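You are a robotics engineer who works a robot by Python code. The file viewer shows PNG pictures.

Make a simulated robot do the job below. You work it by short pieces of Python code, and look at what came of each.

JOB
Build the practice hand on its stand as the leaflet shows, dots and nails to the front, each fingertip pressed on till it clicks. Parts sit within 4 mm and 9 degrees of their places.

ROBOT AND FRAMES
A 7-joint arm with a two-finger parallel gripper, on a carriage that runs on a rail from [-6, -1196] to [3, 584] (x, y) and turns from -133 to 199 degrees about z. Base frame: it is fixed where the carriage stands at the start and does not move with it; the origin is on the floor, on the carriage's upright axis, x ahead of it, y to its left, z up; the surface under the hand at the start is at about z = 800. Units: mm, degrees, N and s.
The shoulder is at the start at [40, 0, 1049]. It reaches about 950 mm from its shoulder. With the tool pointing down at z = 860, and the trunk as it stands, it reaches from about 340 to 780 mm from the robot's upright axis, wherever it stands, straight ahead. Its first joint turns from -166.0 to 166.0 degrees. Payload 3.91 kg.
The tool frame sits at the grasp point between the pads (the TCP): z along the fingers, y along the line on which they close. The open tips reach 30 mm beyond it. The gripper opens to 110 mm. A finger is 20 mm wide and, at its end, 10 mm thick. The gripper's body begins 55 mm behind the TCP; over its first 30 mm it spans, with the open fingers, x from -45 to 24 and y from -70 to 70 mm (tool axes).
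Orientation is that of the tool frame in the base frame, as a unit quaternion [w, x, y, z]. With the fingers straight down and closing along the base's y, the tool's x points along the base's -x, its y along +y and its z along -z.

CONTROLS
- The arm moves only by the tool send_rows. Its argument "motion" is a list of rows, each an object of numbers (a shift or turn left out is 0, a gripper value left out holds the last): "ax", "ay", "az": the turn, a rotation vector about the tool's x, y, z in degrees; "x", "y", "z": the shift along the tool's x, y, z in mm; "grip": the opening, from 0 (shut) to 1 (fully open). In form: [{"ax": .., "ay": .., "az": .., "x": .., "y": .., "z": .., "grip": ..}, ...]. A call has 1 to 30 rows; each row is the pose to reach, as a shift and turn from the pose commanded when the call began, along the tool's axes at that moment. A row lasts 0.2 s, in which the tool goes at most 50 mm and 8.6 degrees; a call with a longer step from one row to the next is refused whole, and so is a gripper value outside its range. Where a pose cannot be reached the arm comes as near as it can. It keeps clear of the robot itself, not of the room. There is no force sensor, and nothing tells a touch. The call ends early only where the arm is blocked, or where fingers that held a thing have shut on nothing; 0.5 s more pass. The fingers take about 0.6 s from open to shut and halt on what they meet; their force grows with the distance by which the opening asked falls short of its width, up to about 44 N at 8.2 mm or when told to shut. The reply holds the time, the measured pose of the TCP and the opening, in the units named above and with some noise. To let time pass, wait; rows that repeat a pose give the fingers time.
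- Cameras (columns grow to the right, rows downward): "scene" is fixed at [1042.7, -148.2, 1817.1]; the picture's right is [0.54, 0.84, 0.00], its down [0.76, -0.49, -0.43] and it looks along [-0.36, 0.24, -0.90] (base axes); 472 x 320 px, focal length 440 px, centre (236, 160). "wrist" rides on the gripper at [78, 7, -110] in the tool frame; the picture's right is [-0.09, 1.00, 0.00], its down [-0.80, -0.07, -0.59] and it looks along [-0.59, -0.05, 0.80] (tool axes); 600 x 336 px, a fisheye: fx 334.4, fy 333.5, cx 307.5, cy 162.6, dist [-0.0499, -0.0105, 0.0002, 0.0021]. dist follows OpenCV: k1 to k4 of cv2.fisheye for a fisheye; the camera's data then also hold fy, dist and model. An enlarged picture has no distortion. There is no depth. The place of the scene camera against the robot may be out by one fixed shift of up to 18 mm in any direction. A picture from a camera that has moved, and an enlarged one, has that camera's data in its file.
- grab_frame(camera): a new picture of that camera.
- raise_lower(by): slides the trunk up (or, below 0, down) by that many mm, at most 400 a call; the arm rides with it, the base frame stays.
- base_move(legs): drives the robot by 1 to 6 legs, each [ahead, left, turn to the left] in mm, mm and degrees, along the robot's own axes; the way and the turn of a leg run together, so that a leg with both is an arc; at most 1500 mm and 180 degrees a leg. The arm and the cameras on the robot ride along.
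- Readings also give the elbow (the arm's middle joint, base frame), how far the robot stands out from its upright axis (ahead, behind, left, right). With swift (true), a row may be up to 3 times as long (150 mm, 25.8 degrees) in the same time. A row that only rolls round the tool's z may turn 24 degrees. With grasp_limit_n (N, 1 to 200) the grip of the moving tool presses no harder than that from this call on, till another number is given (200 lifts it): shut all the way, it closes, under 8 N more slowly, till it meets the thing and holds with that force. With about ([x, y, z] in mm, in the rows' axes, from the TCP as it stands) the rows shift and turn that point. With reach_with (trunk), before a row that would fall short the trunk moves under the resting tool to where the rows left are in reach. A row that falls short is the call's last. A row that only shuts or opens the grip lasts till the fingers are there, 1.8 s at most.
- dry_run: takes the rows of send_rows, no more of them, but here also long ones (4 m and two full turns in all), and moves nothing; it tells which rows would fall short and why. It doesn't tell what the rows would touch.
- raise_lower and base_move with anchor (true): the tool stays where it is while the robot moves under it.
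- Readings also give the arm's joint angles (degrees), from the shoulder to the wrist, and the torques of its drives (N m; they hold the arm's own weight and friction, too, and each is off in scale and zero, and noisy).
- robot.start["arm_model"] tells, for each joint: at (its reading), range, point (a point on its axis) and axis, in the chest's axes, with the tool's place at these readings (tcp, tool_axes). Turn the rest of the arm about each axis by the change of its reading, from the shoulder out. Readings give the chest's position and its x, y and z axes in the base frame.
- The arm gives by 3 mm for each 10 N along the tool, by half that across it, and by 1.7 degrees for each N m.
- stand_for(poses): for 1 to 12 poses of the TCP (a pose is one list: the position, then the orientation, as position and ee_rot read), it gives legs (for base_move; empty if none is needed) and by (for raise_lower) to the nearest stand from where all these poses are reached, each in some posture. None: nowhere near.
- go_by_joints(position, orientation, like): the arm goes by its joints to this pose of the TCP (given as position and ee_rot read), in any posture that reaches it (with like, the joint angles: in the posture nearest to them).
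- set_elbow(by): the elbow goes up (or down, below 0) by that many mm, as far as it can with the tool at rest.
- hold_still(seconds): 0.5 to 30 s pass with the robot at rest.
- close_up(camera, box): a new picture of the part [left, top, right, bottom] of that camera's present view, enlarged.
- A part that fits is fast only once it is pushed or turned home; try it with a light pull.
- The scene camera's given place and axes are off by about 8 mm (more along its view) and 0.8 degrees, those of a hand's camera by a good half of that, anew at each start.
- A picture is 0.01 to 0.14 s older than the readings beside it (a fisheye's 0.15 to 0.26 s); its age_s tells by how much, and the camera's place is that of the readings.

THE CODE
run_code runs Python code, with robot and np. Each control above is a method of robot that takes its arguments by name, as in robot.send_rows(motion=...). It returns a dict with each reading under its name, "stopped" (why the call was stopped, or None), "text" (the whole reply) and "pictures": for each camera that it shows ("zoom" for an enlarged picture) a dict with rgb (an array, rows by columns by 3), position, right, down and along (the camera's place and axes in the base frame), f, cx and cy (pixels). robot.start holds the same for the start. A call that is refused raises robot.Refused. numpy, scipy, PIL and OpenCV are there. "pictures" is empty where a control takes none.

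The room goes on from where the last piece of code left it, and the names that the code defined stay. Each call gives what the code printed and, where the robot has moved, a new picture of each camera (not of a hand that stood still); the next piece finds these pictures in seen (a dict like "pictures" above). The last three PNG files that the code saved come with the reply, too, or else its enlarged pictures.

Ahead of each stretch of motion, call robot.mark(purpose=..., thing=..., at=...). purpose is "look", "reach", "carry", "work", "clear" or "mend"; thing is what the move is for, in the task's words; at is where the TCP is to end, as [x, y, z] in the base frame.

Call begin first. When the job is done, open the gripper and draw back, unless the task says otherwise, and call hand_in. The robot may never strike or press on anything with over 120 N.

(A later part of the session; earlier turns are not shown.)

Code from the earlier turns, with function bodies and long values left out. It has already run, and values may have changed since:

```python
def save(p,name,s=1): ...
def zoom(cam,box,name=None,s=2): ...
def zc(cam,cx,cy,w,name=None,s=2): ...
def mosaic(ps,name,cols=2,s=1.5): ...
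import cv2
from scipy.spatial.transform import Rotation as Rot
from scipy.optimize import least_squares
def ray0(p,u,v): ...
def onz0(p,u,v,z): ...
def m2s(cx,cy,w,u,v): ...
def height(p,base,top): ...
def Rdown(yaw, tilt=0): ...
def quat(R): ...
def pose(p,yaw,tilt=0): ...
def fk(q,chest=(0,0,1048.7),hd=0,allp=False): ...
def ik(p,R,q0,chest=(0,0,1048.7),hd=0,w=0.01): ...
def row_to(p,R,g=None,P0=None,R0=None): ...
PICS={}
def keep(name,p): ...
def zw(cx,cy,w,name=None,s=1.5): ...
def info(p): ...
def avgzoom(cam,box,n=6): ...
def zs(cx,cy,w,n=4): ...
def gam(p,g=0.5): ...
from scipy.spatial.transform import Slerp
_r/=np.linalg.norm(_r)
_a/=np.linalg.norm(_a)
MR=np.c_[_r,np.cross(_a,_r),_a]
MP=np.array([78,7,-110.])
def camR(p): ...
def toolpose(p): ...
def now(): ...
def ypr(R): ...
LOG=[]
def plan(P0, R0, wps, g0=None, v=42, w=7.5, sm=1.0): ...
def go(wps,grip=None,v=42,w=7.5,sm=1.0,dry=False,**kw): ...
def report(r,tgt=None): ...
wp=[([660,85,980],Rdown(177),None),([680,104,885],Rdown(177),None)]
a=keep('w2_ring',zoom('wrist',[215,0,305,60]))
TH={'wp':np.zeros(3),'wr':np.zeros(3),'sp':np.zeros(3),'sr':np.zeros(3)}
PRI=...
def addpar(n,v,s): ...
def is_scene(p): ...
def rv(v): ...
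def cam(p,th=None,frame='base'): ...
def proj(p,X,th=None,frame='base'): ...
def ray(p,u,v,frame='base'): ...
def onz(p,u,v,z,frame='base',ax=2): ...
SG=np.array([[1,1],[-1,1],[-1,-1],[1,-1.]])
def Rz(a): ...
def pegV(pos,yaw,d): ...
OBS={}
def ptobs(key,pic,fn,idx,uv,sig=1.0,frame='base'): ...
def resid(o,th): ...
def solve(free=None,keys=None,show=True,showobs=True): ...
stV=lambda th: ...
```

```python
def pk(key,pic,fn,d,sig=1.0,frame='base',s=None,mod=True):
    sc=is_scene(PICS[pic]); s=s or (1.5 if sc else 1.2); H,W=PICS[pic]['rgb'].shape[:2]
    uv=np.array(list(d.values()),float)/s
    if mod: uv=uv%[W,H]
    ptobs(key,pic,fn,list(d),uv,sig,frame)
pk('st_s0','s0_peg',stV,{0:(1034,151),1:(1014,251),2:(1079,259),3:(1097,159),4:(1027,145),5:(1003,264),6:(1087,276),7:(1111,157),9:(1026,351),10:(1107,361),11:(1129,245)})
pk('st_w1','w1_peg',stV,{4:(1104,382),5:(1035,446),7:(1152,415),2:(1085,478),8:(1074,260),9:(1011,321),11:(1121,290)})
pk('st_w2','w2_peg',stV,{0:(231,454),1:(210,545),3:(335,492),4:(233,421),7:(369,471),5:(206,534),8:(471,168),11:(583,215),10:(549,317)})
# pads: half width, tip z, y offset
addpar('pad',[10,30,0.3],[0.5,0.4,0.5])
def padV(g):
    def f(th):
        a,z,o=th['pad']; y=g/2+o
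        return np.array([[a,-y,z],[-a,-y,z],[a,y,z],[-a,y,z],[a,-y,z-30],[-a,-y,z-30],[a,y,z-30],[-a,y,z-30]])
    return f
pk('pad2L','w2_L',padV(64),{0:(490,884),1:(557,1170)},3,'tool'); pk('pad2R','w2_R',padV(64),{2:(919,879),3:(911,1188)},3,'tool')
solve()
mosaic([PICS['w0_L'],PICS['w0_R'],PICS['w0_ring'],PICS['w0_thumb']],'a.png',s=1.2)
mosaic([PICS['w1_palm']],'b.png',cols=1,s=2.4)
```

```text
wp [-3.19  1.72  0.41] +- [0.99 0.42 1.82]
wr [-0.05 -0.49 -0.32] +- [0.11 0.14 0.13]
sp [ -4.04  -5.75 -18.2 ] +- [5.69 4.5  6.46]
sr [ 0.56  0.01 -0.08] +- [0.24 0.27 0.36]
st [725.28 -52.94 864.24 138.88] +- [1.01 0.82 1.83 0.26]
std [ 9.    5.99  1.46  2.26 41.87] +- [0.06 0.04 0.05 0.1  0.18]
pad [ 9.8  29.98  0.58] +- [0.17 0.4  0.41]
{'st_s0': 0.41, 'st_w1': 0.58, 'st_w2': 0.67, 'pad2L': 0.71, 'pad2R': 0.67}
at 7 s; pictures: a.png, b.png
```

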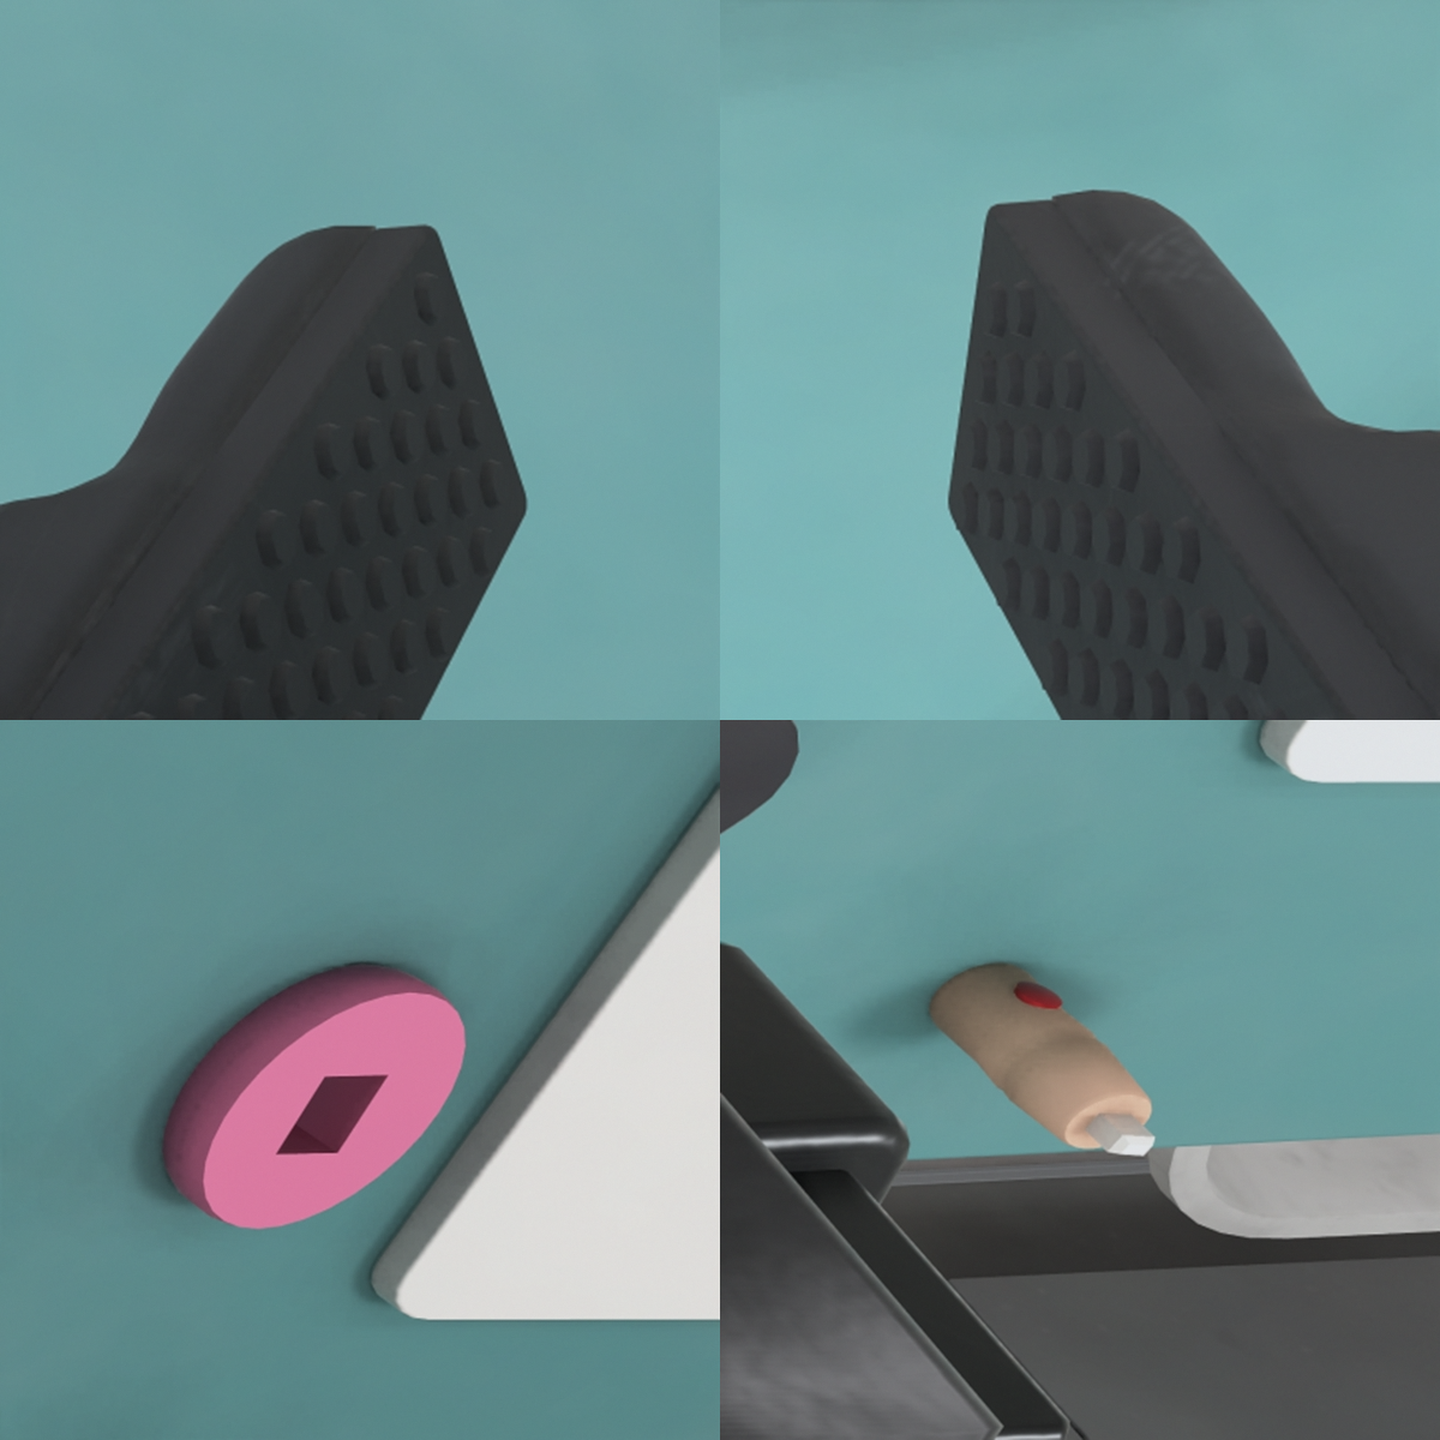

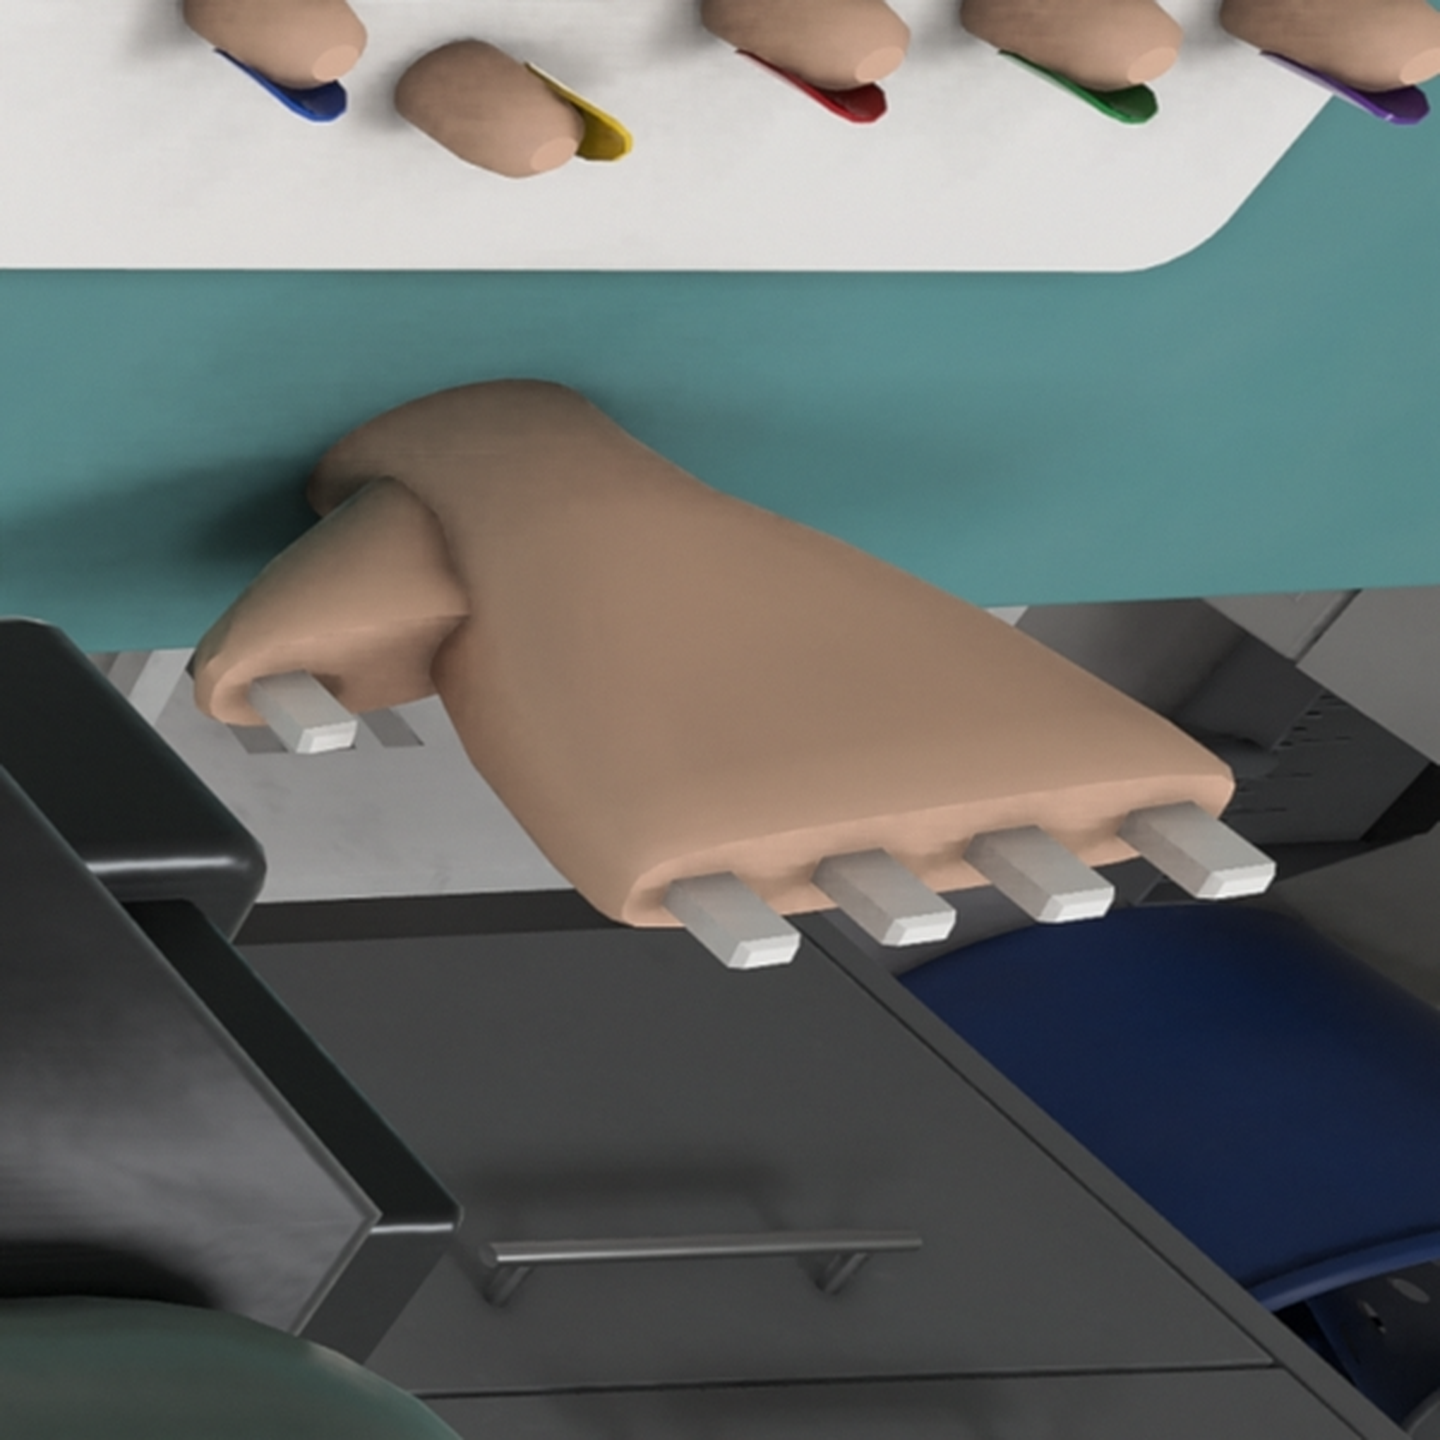

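```python
pk('pad0L','w0_L',padV(110),{0:(436,225),1:(529,508)},3,'tool'); pk('pad0R','w0_R',padV(110),{2:(989,205),3:(947,510)},3,'tool')
addpar('tab',[801],[8]); addpar('rd',[9.3,6.3,10],[1,1,2]); addpar('r0',[680,104,177],[30,30,10]); addpar('r1',[630,80,177],[30,30,10])
def ringV(n):
    def f(th):
        a,b,h=th['rd']; x,y,yaw=th[n]
        return np.r_[np.c_[SG*[a,b],h*np.ones(4)],np.c_[SG*[a,b],np.zeros(4)]]@Rz(yaw).T+[x,y,th['tab'][0]]
    return f
pk('r0_s','s0_ring',ringV('r0'),{0:(998,692),3:(1067,657),2:(1125,749),1:(1057,785)})
pk('r0_w','w0_ring',ringV('r0'),{0:(325,1077),3:(388,1075),2:(337,1152),1:(276,1154),5:(295,1127)} if 0 else {0:(325,1077),3:(388,1075),2:(337,1152),1:(276,1154)})
pk('r1_w','w2_ring',ringV('r1'),{1:(513,428),2:(790,386),5:(553,374)},s=2)
pk('r1_s','s2_ring',ringV('r1'),{0:(275,179)})
TIP0=dict(b=(692,275),y=(714,321),r=(700,368),g=(704,414),p=(708,460))
addpar('tipz',[832],[10])
for k,v in TIP0.items(): addpar('t'+k,v,30)
tipsV=lambda th:np.array([np.r_[th['t'+k],th['tipz']] for k in 'byrgp'])
pk('t_s1','s0_t1',tipsV,{0:(221,239),1:(530,206)}); pk('t_s2','s0_t2',tipsV,{2:(957,240),3:(1191,126)}); pk('t_s3','s0_t3',tipsV,{4:(479,619)})
pk('t_w1','w1_palm',tipsV,{0:(336,63),1:(553,154),2:(879,64),3:(1151,65),4:(1424,66)},s=2.4)
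pk('t_w2','w2_tips',tipsV,{0:(973,391),1:(1225,487)})
addpar('pm0',[812,372,925,99.8],[30,30,30,10]); addpar('pmd',[23,69,50],[2,10,20])
def palmC(th,n):
    s,t,dz=th['pmd']; return np.array([[-t,0,-dz],[-1.5*s,0,0],[-.5*s,0,0],[.5*s,0,0],[1.5*s,0,0]])@Rz(th[n][3]).T+th[n][:3]
pk('pm_s','s0_palm',lambda th:palmC(th,'pm0'),{1:(933,848),2:(1037,752),3:(1141,656),4:(1241,563)})
pk('pm_w1','w1_palm',lambda th:palmC(th,'pm0'),{0:(331,741),1:(770,956),2:(924,934),3:(1082,911),4:(1243,886)},s=2.4)
pk('pm_s2','s0_palmth',lambda th:palmC(th,'pm0'),{0:(354+(319-354)*40/45,240+(697-720)*40/45)})
solve()
print([onz(PICS['w2_ring'],u/2,v/2,TH['tab'][0]+TH['rd'][2]) for u,v in [(745,841),(88,95),(1080,0)]])
```

```text
wp [-2.38  2.01 -1.18] +- [0.44 0.12 0.87]
wr [-0.06 -0.55 -0.3 ] +- [0.05 0.02 0.06]
sp [ -3.82  -5.55 -18.9 ] +- [2.12 2.26 1.95]
sr [ 0.62 -0.03  0.02] +- [0.09 0.15 0.09]
st [724.61 -53.16 865.68 138.84] +- [0.45 0.18 0.87 0.21]
std [ 9.    5.99  1.46  2.26 41.91] +- [0.05 0.04 0.05 0.1  0.12]
pad [ 9.82 29.99  0.91] +- [0.1  0.4  0.25]
tab [799.95] +- [1.01]
rd [ 9.14  6.21 11.64] +- [0.08 0.05 0.48]
r0 [677.53  96.29 176.69] +- [0.46 0.26 0.47]
r1 [626.8   84.94 179.64] +- [0.44 0.17 0.46]
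tipz [832.89] +- [1.01]
tb [687.42 270.32] +- [0.53 0.5 ]
ty [709.19 315.53] +- [0.57 0.6 ]
tr [694.87 361.99] +- [0.64 0.66]
tg [698.62 407.61] +- [0.68 0.72]
tp [702.43 453.41] +- [0.72 0.78]
pm0 [805.31 363.95 926.4   99.88] +- [0.72 0.66 1.   0.18]
pmd [23.01 64.1  60.  ] +- [0.1  0.42 0.58]
{'st_s0': 0.4, 'st_w1': 0.62, 'st_w2': 0.67, 'pad2L': 0.46, 'pad2R': 1.03, 'pad0L': 0.34, 'pad0R': 0.28, 'r0_s': 0.24, 'r0_w': 0.29, 'r1_w': 0.27, 'r1_s': 0.22, 't_s1': 0.58, 't_s2': 0.22, 't_s3': 0.28, 't_w1': 0.52, 't_w2': 0.56, 'pm_s': 0.37, 'pm_w1': 0.25, 'pm_s2': 0.27}
[array([654.69,  84.97, 811.59]), array([620.89,  64.15, 811.59]), array([623.39, 106.1 , 811.59])]
at 7 s; pictures: none, as the robot has not moved
```

```python
robot.mark(purpose='reach',thing='pink ring',at=[626.8,84.9,832])
r=go([([626.8,84.9,853],Rdown(179.6),None)],v=30,sm=0.7)
mosaic([keep('w3_ring',zw(308,105,170)),keep('w3_hole',zw(308,105,70)),keep('w3_peg',zw(125,185,90))],'a.png',s=1.2)
print((proj(PICS['w3_hole'],ringV('r1')(TH))*1.2+[720,0]).round().tolist())
```

```text
t 7.7 P [625.6   83.4  854.32] ypr [179.79   0.12  -0.31] err [-1.2  -1.5   1.32] read [625.2, 83.6, 855.8] grip 64.3 
 q [18.6, 55.0, 12.9, 85.5, -15.7, 41.2, 1.5] tq [-0.26, -19.73, 1.99, -5.64, -0.36, 0.09, -0.1] elbow [359.1, 87.4, 1306.0] chest [2.0, 182.8, 1118.0]
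[[977.0, 241.0], [1007.0, 502.0], [1197.0, 488.0], [1179.0, 225.0], [983.0, 166.0], [1011.0, 418.0], [1192.0, 404.0], [1174.0, 150.0]]
at 8 s; pictures: scene, wrist, a.png
```

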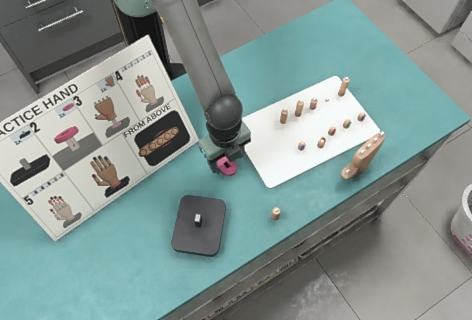

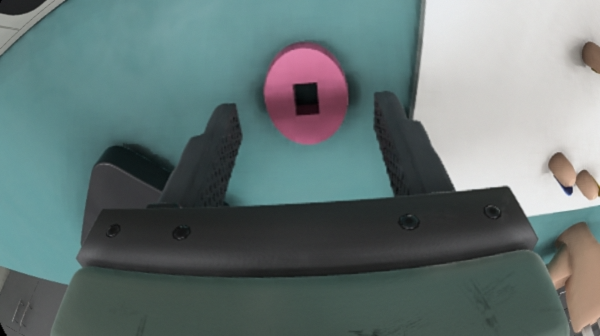

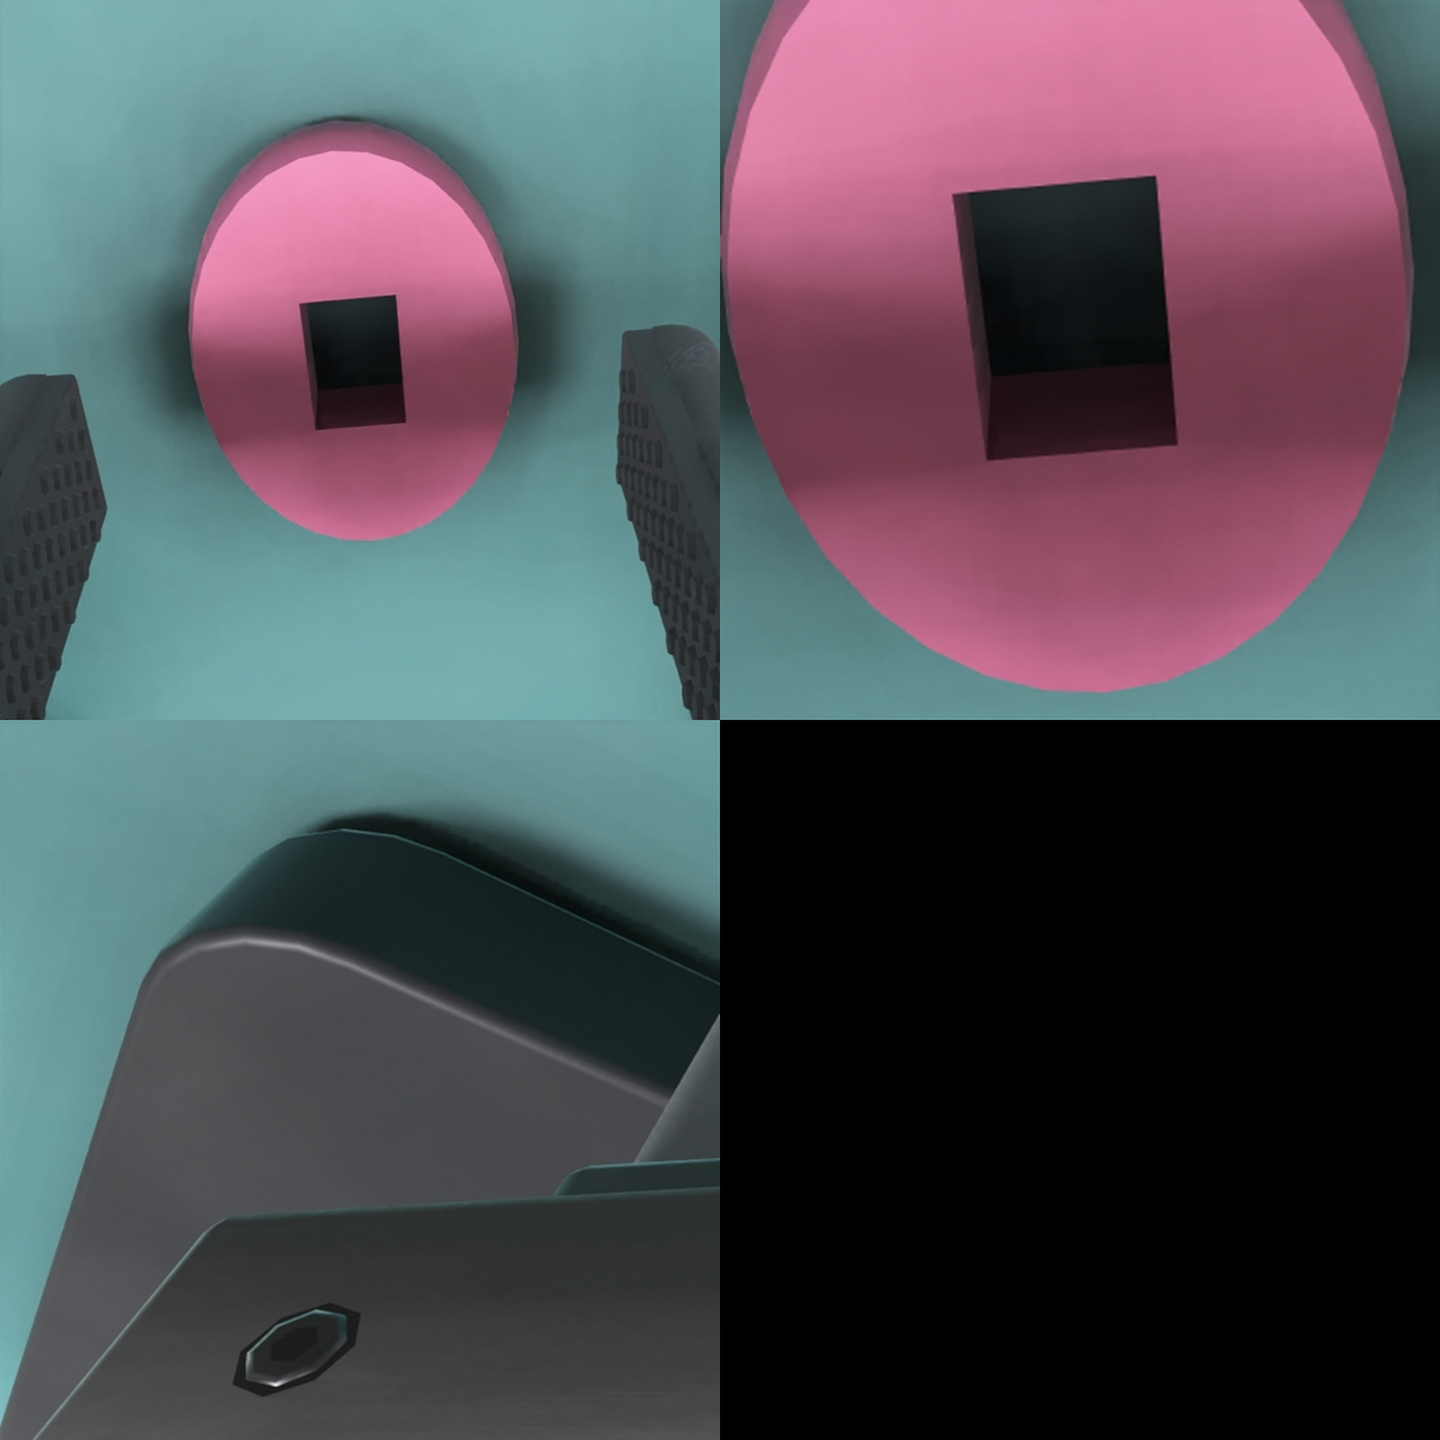

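```python
pk('r1_w3','w3_hole',ringV('r1'),{0:(952,194),1:(987,461),2:(1178,444),3:(1156,176),5:(991,377)})
keep('w3_tips',zw(565,178,68)); keep('w3_yf',zw(578,58,44))
solve(show=['wp','wr','sp','sr','st','tab','rd','r1','pad'])
for P,R,r in LOG:
    Pf,Rf=fk(r['joint angles'],r['chest position'],0.327); print(P,ypr(R),'|',r['position'],ypr(Rot.from_quat(np.roll(r['ee_rot'],-1)).as_matrix()),'|',Pf,ypr(Rf))
print(now()[0],toolpose(seen['wrist'])[0],toolpose(PICS['w3_hole'])[0])
mosaic([PICS['w3_tips'],keep('w3_hole2',zw(308,105,70))],'a.png',s=1.2)
mosaic([keep('s3_ring',zs(228,162,45)),keep('s3_g',zs(228,150,80))],'b.png')
print(proj(PICS['w3_tips'],tipsV(TH))*1.2)
```

```text
wp [-2.35  2.49 -0.22] +- [0.45 0.14 0.86]
wr [-0.24 -0.68 -0.57] +- [0.05 0.03 0.05]
sp [ -8.44  -6.78 -10.44] +- [2.55 2.68 2.3 ]
sr [0.17 0.26 0.39] +- [0.1  0.19 0.11]
st [725.89 -53.9  865.2  138.78] +- [0.42 0.22 0.88 0.21]
pad [ 9.81 30.    0.7 ] +- [0.11 0.4  0.25]
tab [792.58] +- [0.88]
rd [ 9.86  6.4  13.46] +- [0.06 0.04 0.32]
r1 [626.81  83.49 180.07] +- [0.42 0.1  0.19]
{'st_s0': 0.71, 'st_w1': 0.98, 'st_w2': 0.81, 'pad2L': 0.51, 'pad2R': 0.88, 'pad0L': 0.72, 'pad0R': 1.04, 'r0_s': 2.84, 'r0_w': 2.96, 'r1_w': 6.03, 'r1_s': 10.54, 't_s1': 1.13, 't_s2': 0.54, 't_s3': 0.47, 't_w1': 2.47, 't_w2': 3.04, 'pm_s': 0.74, 'pm_w1': 0.51, 'pm_s2': 0.76, 'r1_w3': 4.49}
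[680.63 104.23 886.49] [176.96   0.12   0.22] | [681.7, 104.3, 886.9] [176.91   0.12   0.23] | [681.62 104.82 886.98] [177.     0.19   0.2 ]
[625.6   83.4  854.32] [179.79   0.12  -0.31] | [625.2, 83.6, 855.8] [179.66   0.11  -0.34] | [625.85  83.9  854.35] [179.65   0.11  -0.26]
[625.6   83.4  854.32] [625.6   83.4  854.32] [625.6   83.4  854.32]
[[ 356.96  392.22]
 [ 626.85  493.31]
 [1091.26  396.25]
 [1460.74  398.55]
 [1833.18  401.04]]
at 8 s; pictures: a.png, b.png
```

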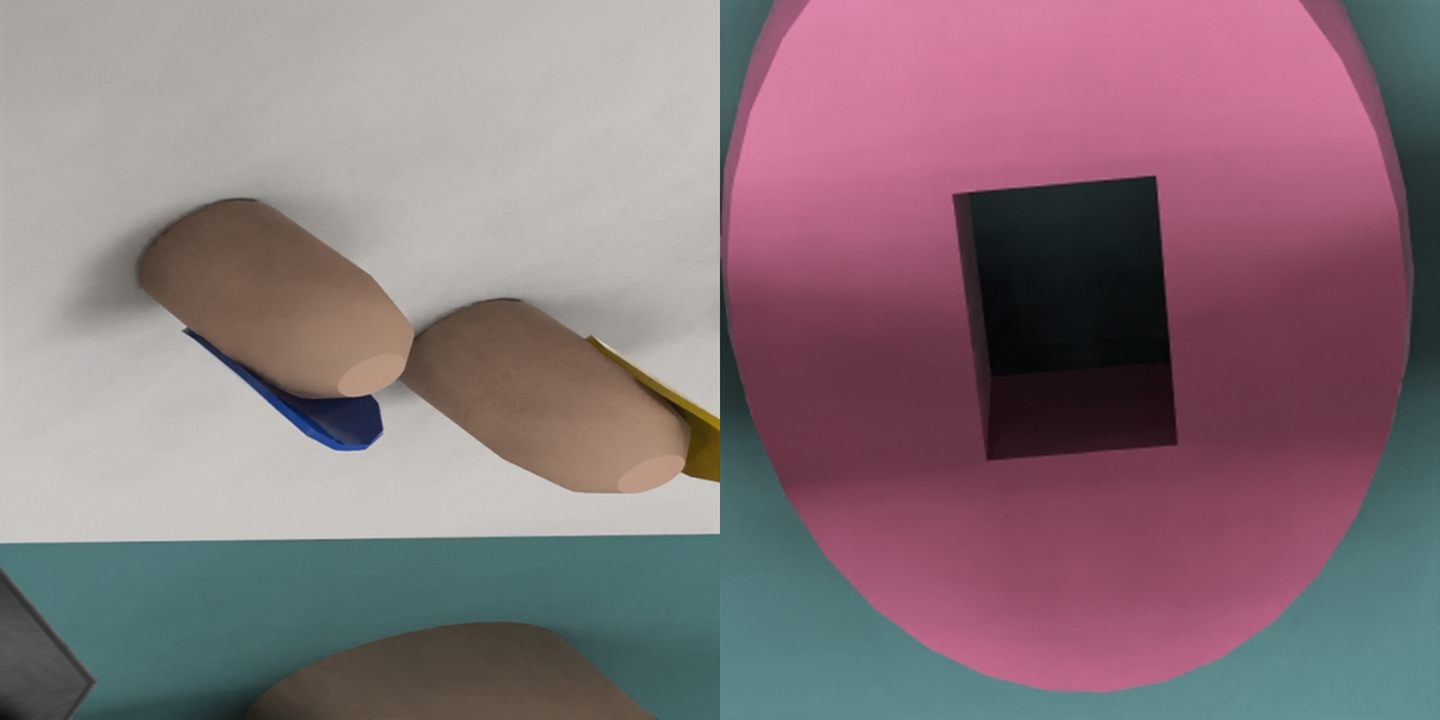

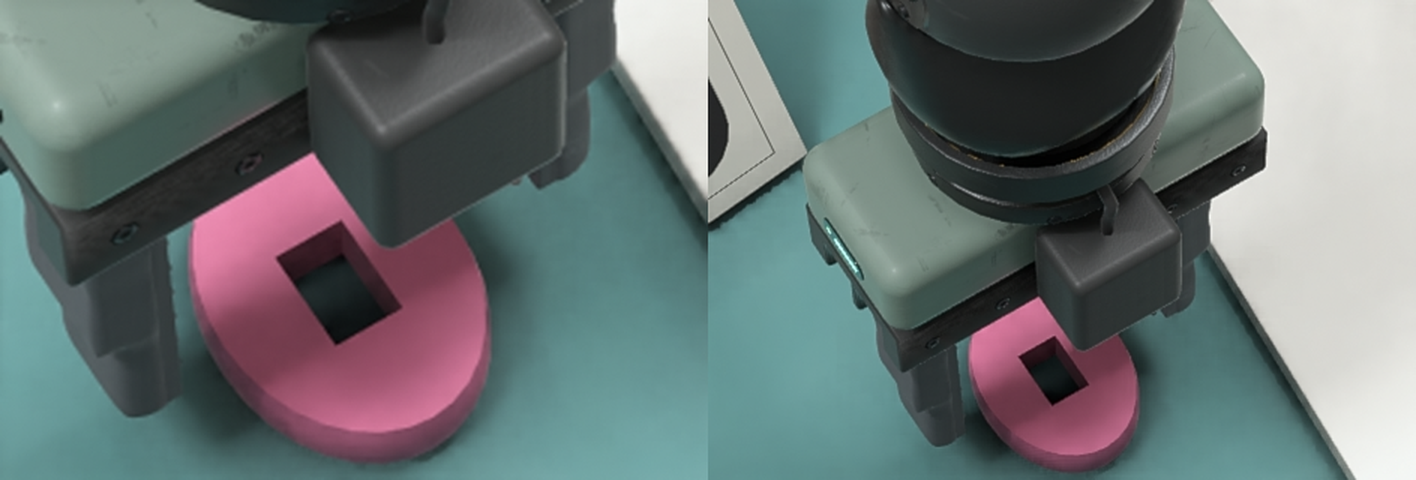

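```python
pk('r1_s','s3_ring',ringV('r1'),{0:(275,258),1:(335,345),2:(403,307),3:(343,221)})
pk('t_w3','w3_tips',tipsV,{0:(371,375),1:(652,474)})
addpar('wi',[0,0,0],[1,0.3,0.3]); addpar('si',[0],[1])
def proj(p,X,th=None,frame='base'):
    th=th or TH; o,R=cam(p,th,frame); c=(np.array(X)-o)@R; n=c[...,:2]/c[...,2:]
    if is_scene(p): n=n*(1+th['si'][0]/100)
    else: n=n*(1+th['wi'][0]/100)+th['wi'][1:]/100
    return n*p['f']+np.array([p['cx'],p['cy']])
def ray(p,u,v,frame='base'):
    o,R=cam(p,None,frame); n=np.array([(u-p['cx'])/p['f'],(v-p['cy'])/p['f']])
    n=n/(1+TH['si'][0]/100) if is_scene(p) else (n-TH['wi'][1:]/100)/(1+TH['wi'][0]/100)
    d=R@np.r_[n,1]; return o,d/np.linalg.norm(d)
solve(show=['wp','wr','sp','sr','st','tab','rd','r1','pad','wi','si'])
for i in range(4): addpar('e%d'%i,np.zeros(6),[1,1,1,.3,.3,.3])
for k,p in PICS.items():
    if k[0]=='w': p['pose']='e'+k[1:k.index('_')]
solve()
```

```text
wp [-4.12  3.65  2.22] +- [0.52 0.23 0.91]
wr [ 0.61 -1.29 -0.61] +- [0.1  0.09 0.05]
sp [  6.22  -1.24 -16.87] +- [4.   3.22 6.7 ]
sr [ 0.77 -0.52  0.55] +- [0.12 0.16 0.1 ]
st [725.93 -55.5  865.54 138.47] +- [0.45 0.36 0.93 0.25]
pad [ 9.83 29.96  0.8 ] +- [0.11 0.4  0.26]
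tab [794.58] +- [0.89]
rd [ 9.64  6.39 12.78] +- [0.05 0.04 0.3 ]
r1 [625.94  83.61 179.99] +- [0.42 0.11 0.2 ]
wi [-1.86 -0.27 -1.56] +- [0.28 0.14 0.19]
si [-0.41] +- [0.69]
{'st_s0': 0.9, 'st_w1': 1.13, 'st_w2': 1.89, 'pad2L': 0.41, 'pad2R': 0.87, 'pad0L': 0.67, 'pad0R': 1.09, 'r0_s': 1.87, 'r0_w': 2.61, 'r1_w': 6.22, 'r1_s': 3.21, 't_s1': 2.74, 't_s2': 0.3, 't_s3': 0.5, 't_w1': 2.22, 't_w2': 7.73, 'pm_s': 0.52, 'pm_w1': 1.03, 'pm_s2': 0.46, 'r1_w3': 3.01, 't_w3': 5.96}
wp [-2.68  1.7  -1.14] +- [0.73 0.55 1.09]
wr [-0.03 -0.37 -0.33] +- [0.21 0.17 0.09]
sp [ -0.81  -5.76 -16.17] +- [4.29 3.53 7.32]
sr [ 0.72 -0.16 -0.19] +- [0.14 0.17 0.19]
st [724.15 -53.23 865.08 139.04] +- [1.06 0.82 1.29 0.29]
std [ 9.01  5.99  1.47  2.27 41.97] +- [0.06 0.04 0.05 0.1  0.19]
pad [ 9.81 30.    0.9 ] +- [0.1  0.4  0.25]
tab [799.23] +- [1.43]
rd [ 9.18  6.24 11.81] +- [0.06 0.04 0.25]
r0 [676.25  96.24 176.87] +- [0.93 0.71 0.49]
r1 [625.63  84.63 179.83] +- [0.83 0.67 0.26]
tipz [832.9] +- [1.39]
tb [685.5  270.22] +- [1.19 1.2 ]
ty [707.05 315.67] +- [1.33 1.42]
tr [692.71 362.03] +- [1.43 1.59]
tg [696.29 407.68] +- [1.55 1.79]
tp [699.91 453.52] +- [1.67 1.99]
pm0 [803.42 364.32 926.54 100.06] +- [1.71 1.63 1.32 0.26]
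pmd [23.03 64.08 60.15] +- [0.14 0.51 0.66]
wi [-0.11  0.16  0.11] +- [0.45 0.24 0.27]
si [0.31] +- [0.73]
e0 [-0.03 -0.2  -0.18 -0.14  0.01  0.  ] +- [0.95 0.97 0.97 0.2  0.25 0.2 ]
e1 [-0.17 -0.49 -0.06 -0.08  0.    0.04] +- [0.88 0.88 0.92 0.16 0.2  0.16]
e2 [-1.22  0.01 -0.24 -0.06  0.03  0.14] +- [0.71 0.71 0.7  0.17 0.2  0.17]
e3 [ 1.49  0.77  0.57  0.1  -0.02 -0.32] +- [0.67 0.67 0.74 0.18 0.27 0.17]
{'st_s0': 0.44, 'st_w1': 0.57, 'st_w2': 0.63, 'pad2L': 0.43, 'pad2R': 0.98, 'pad0L': 0.3, 'pad0R': 0.27, 'r0_s': 0.29, 'r0_w': 0.32, 'r1_w': 0.29, 'r1_s': 0.52, 't_s1': 0.52, 't_s2': 0.08, 't_s3': 0.07, 't_w1': 0.24, 't_w2': 0.16, 'pm_s': 0.33, 'pm_w1': 0.23, 'pm_s2': 0.12, 'r1_w3': 0.32, 't_w3': 0.43}
at 8 s; pictures: none, as the robot has not moved
```

```python
for k in ['wi','si']: PRI[k]=(PRI[k][0],PRI[k][1]*0+0.02); TH[k]=TH[k]*0
NS=3
# commanded pose, tracked from here on (up to one fixed offset)
CMD=[np.array([626.8,84.9,853]),Rdown(179.6)]
HIST={3:(CMD[0].copy(),CMD[1].copy(),*now())}
def est(n=None):
    n=NS if n is None else n; P,R=HIST[n][2:4]; e=TH.get('e%d'%n,np.zeros(6)); return P+e[:3],rv(e[3:])@R
def send(rows,**kw):
    r=robot.send_rows(motion=rows,**kw); l=rows[-1]
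    CMD[0]=CMD[0]+CMD[1]@np.array([l.get(k,0) for k in 'xyz']); CMD[1]=CMD[1]@rv([l.get(k,0) for k in ('ax','ay','az')])
    if r['stopped']: print('STOPPED',r['stopped'],r['text'])
    return r
def report(r,tgt=None):
    global NS,LAST
    NS+=1; P,R=now(); LAST=r; HIST[NS]=(CMD[0].copy(),CMD[1].copy(),P,R,{k:v for k,v in r.items() if k!='pictures'})
    print('#%d t'%NS,r['clock'],'P',P,'ypr',ypr(R),'P-cmd',P-CMD[0],Rot.from_matrix(R@CMD[1].T).as_rotvec(degrees=True),'read-cmd',r['position']-CMD[0],'grip',r['grip_width'],'\n   q',r['joint angles'],'tq',r['joint torques'],'elbow',r['elbow'],'chest',r['chest position'])
def go(wps,grip=None,v=42,w=7.5,sm=1.0,dry=False,frm=None,pre=[],gfrom=0,**kw):
    P0,R0=frm or (CMD[0],CMD[1]); ps=plan(P0,R0,wps,None,v,w,sm); r=None
    ps=[(P0,R0,g) for g in pre]+[(p,R,grip if i>=gfrom else None) for i,(p,R,g) in enumerate(ps)]
    while ps:
        ch,ps=ps[:30],ps[30:]
        rows=[row_to(p,R,g,P0,R0) for p,R,g in ch]
        if dry:
            t=robot.dry_run(motion=rows)['text']; print(len(rows)+len(ps),t); return t.startswith('every')
        r=send(rows,**kw); P0,R0=ch[-1][:2]
        if r['stopped']: break
    report(r); return r
def grip(mm,**kw):
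    r=send([dict(grip=mm/110)],**kw); report(r); return r
def snap(name,cx,cy,w):
    p=keep('w%d_%s'%(NS,name),zw(cx,cy,w)); p['pose']='e%d'%NS
    if p['pose'] not in TH: addpar(p['pose'],np.zeros(6),[1,1,1,.25,.25,.25])
    return p
go([([625.63,84.63,831.8],Rdown(179.8),None)],frm=est(),v=15,sm=0.5)
a=snap('hole',308,115,70); b=snap('tips',565,200,68)
grip(0,grasp_limit_n=25)
mosaic([a,b,snap('hole',308,115,70),snap('tips',565,200,68)],'a.png',s=1.2)
mosaic([keep('s5_ring',zs(228,162,45))],'b.png',cols=1)
```

```text
#4 t 8.8 P [625.6   86.15 828.95] ypr [179.65  -0.19   0.04] P-cmd [ 0.31  0.95 -0.96] [ 0.37  0.04 -0.28] read-cmd [ 0.72 -0.19  1.09] grip 64.3 
   q [17.6, 57.8, 12.0, 84.5, -16.1, 39.7, 2.1] tq [0.05, -20.06, 2.24, -4.99, -0.26, -0.15, -0.14] elbow [371.8, 86.4, 1289.7] chest [1.8, 182.8, 1118.0]
#5 t 9.9 P [625.45  86.05 828.98] ypr [179.65  -0.16  -0.01] P-cmd [ 0.17  0.86 -0.93] [ 0.42  0.02 -0.28] read-cmd [ 0.62 -0.29  1.09] grip 43.0 
   q [17.7, 57.8, 12.0, 84.5, -16.1, 39.6, 2.1] tq [-0.36, -20.44, 1.97, -5.09, -0.3, 0.0, -0.03] elbow [372.0, 86.2, 1288.9] chest [1.9, 182.7, 1118.0]
at 10 s; pictures: scene, wrist, a.png, b.png
```

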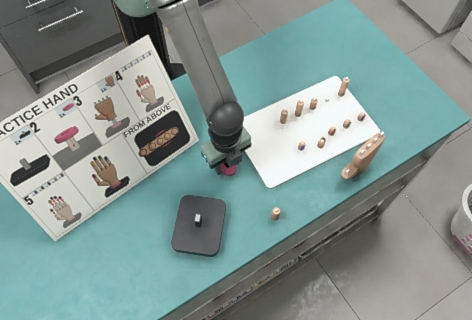

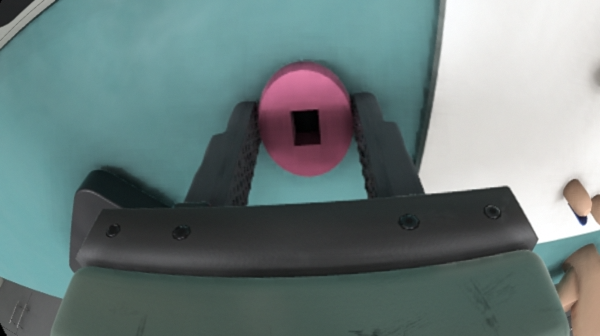

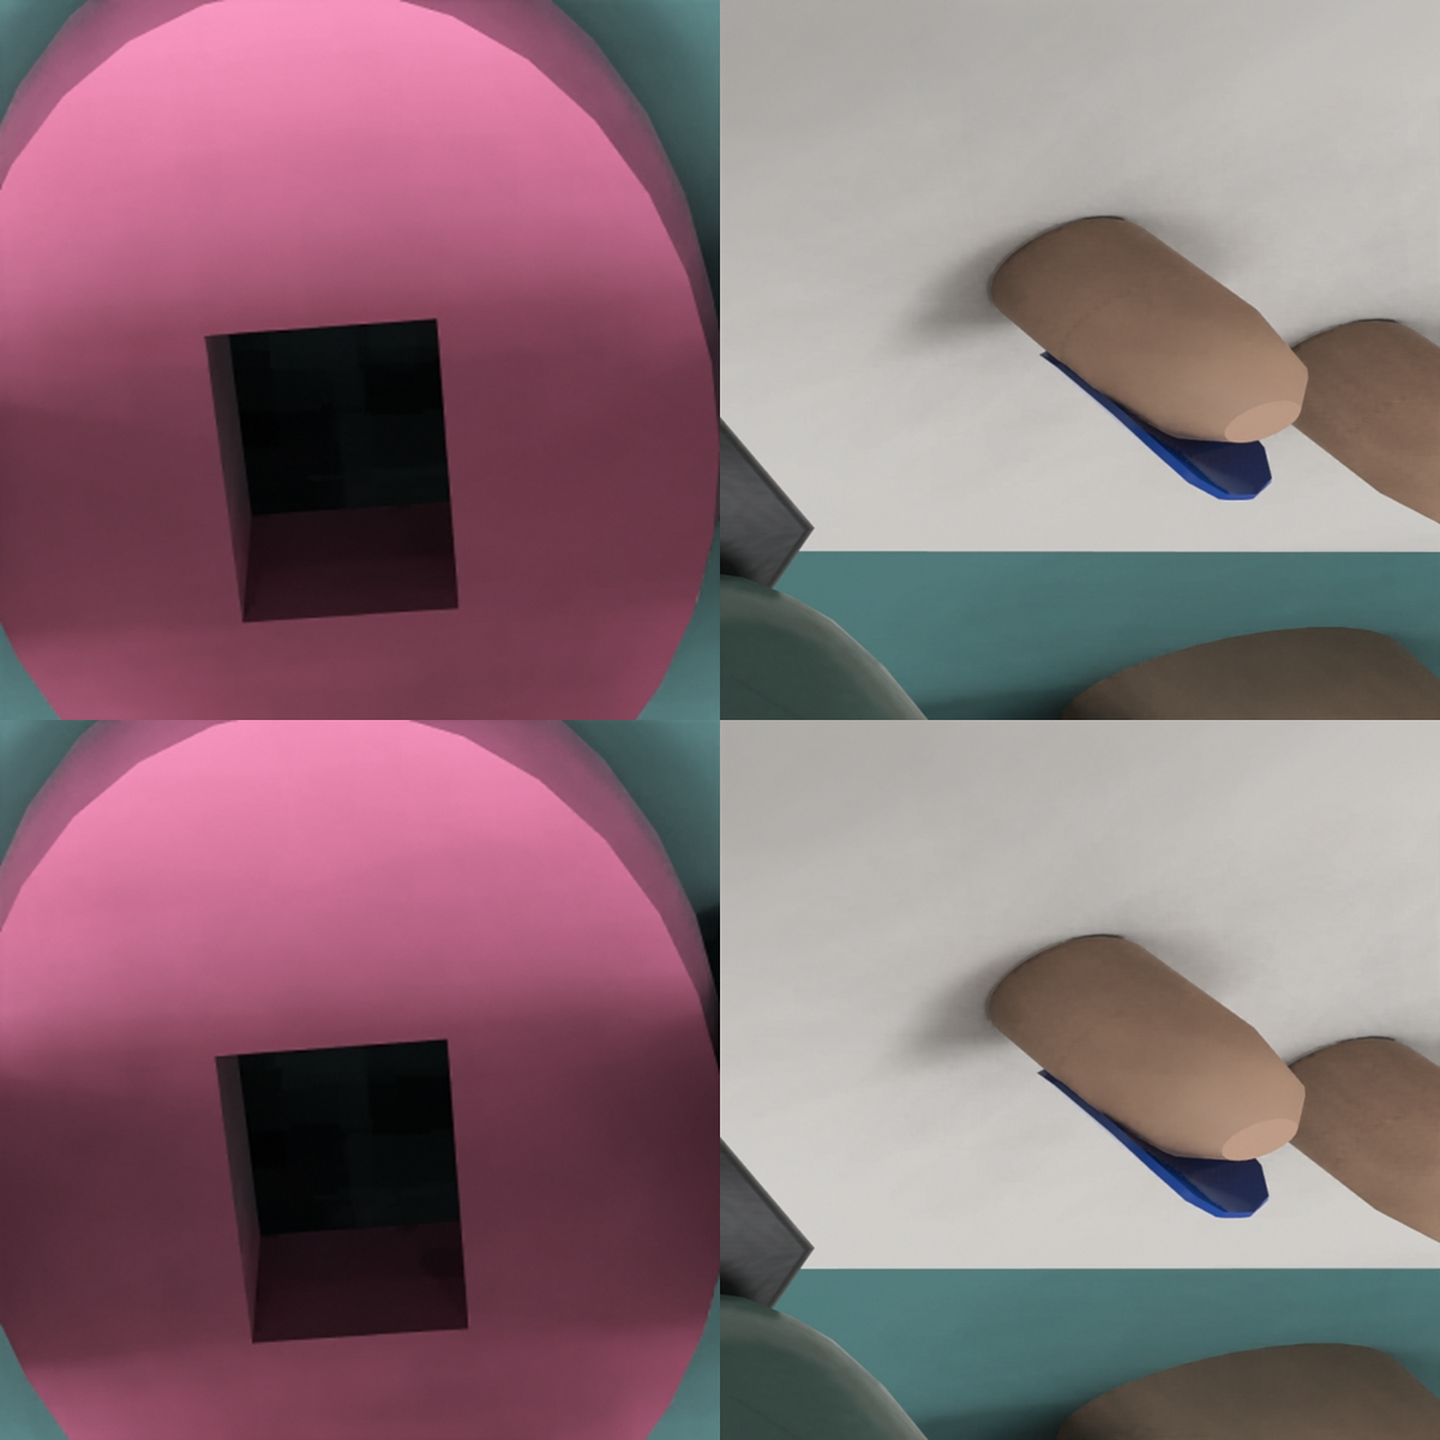

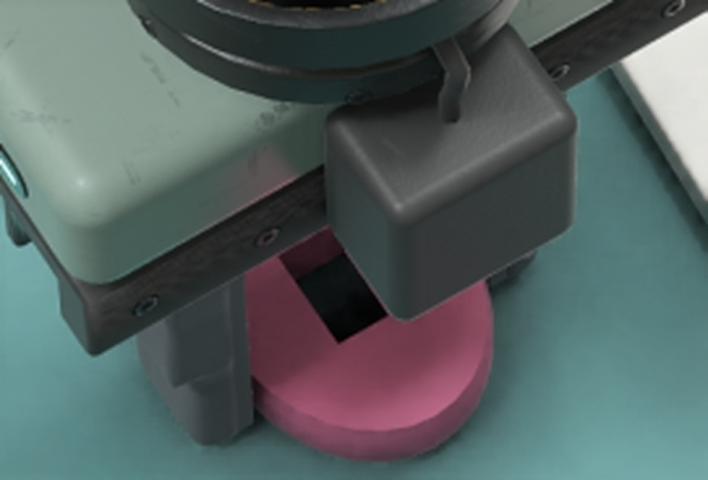

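```python
pk('r1_w4','w4_hole',ringV('r1'),{0:(204,337),1:(243,622),2:(459,608),3:(437,319),5:(252,516)})
pk('t_w4','w4_tips',tipsV,{0:(1262,421)})
solve(show=['wp','wr','st','tab','rd','r1','e2','e3','e4'],showobs=False)
for n in (3,4): P,R=est(n); print(n,P,P-HIST[n][0],Rot.from_matrix(R@HIST[n][1].T).as_rotvec(degrees=True))
P,R=est(4); print('ring top centre in tool',R.T@(ringV('r1')(TH)[:4].mean(0)-P))
robot.mark(purpose='carry',thing='pink ring',at=[724.2,-53.2,856])
u=Rz(139)[:,0]; stp=TH['st'][:3].copy()
hov=np.r_[stp[:2],stp[2]+32.5+10]
# hover a little short of the peg so that its top shows past the ring
wp=[([628,82,870],Rdown(179.8),None),([670,10,910],Rdown(155),None),(hov+u*30,Rdown(139),None)]
if go(wp,frm=(P,R),dry=True): go(wp,frm=(P,R),v=35)
print(proj(snap('all',308,150,200),stV(TH))[:4]*1.2)
mosaic([PICS['w6_all'],snap('hole',308,115,70),snap('peg',312,170,70),keep('s6',zs(203,205,60)) if 0 else snap('wide',300,168,336)],'a.png',s=1.2)
mosaic([keep('s6',zs(200,212,60))],'b.png',cols=1)
```

```text
wp [-2.57  1.58 -1.29] +- [0.62 0.48 0.9 ]
wr [ 0.03 -0.41 -0.34] +- [0.19 0.15 0.09]
st [724.08 -52.89 865.18 139.01] +- [0.95 0.68 1.19 0.27]
tab [799.22] +- [1.3]
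rd [ 9.2   6.25 11.8 ] +- [0.05 0.04 0.17]
r1 [625.71  84.96 179.8 ] +- [0.75 0.55 0.21]
e2 [-1.06  0.29 -0.23 -0.07  0.04  0.07] +- [0.62 0.6  0.6  0.15 0.19 0.15]
e3 [ 1.51  1.07  0.63  0.11 -0.05 -0.4 ] +- [0.56 0.55 0.63 0.16 0.24 0.14]
e4 [-0.1  -0.71 -0.13 -0.08  0.04  0.17] +- [0.57 0.55 0.64 0.16 0.22 0.15]
3 [627.11  84.48 854.95] [ 0.31 -0.42  1.95] [ 0.42 -0.17 -0.21]
4 [625.5   85.44 828.82] [ 0.21  0.24 -1.09] [ 0.29  0.08 -0.11]
ring top centre in tool [-0.29 -0.44 17.8 ]
9 every row is in reach
#6 t 12.1 P [701.42 -35.24 909.21] ypr [139.13   0.24  -0.06] P-cmd [ 0.08 -2.33 -0.26] [ 0.18 -0.14  0.03] read-cmd [ 0.26 -0.49 -0.17] grip 42.6 
   q [20.5, 64.3, 4.4, 53.9, -4.5, 61.7, 24.8] tq [0.12, -23.45, 0.84, -6.7, -0.4, -0.11, -0.14] elbow [379.6, 61.1, 1248.7] chest [2.0, 182.7, 1118.0]
[[347.65 322.23]
 [355.6  395.82]
 [407.81 392.42]
 [402.4  318.45]]
at 12 s; pictures: scene, wrist, a.png, b.png
```

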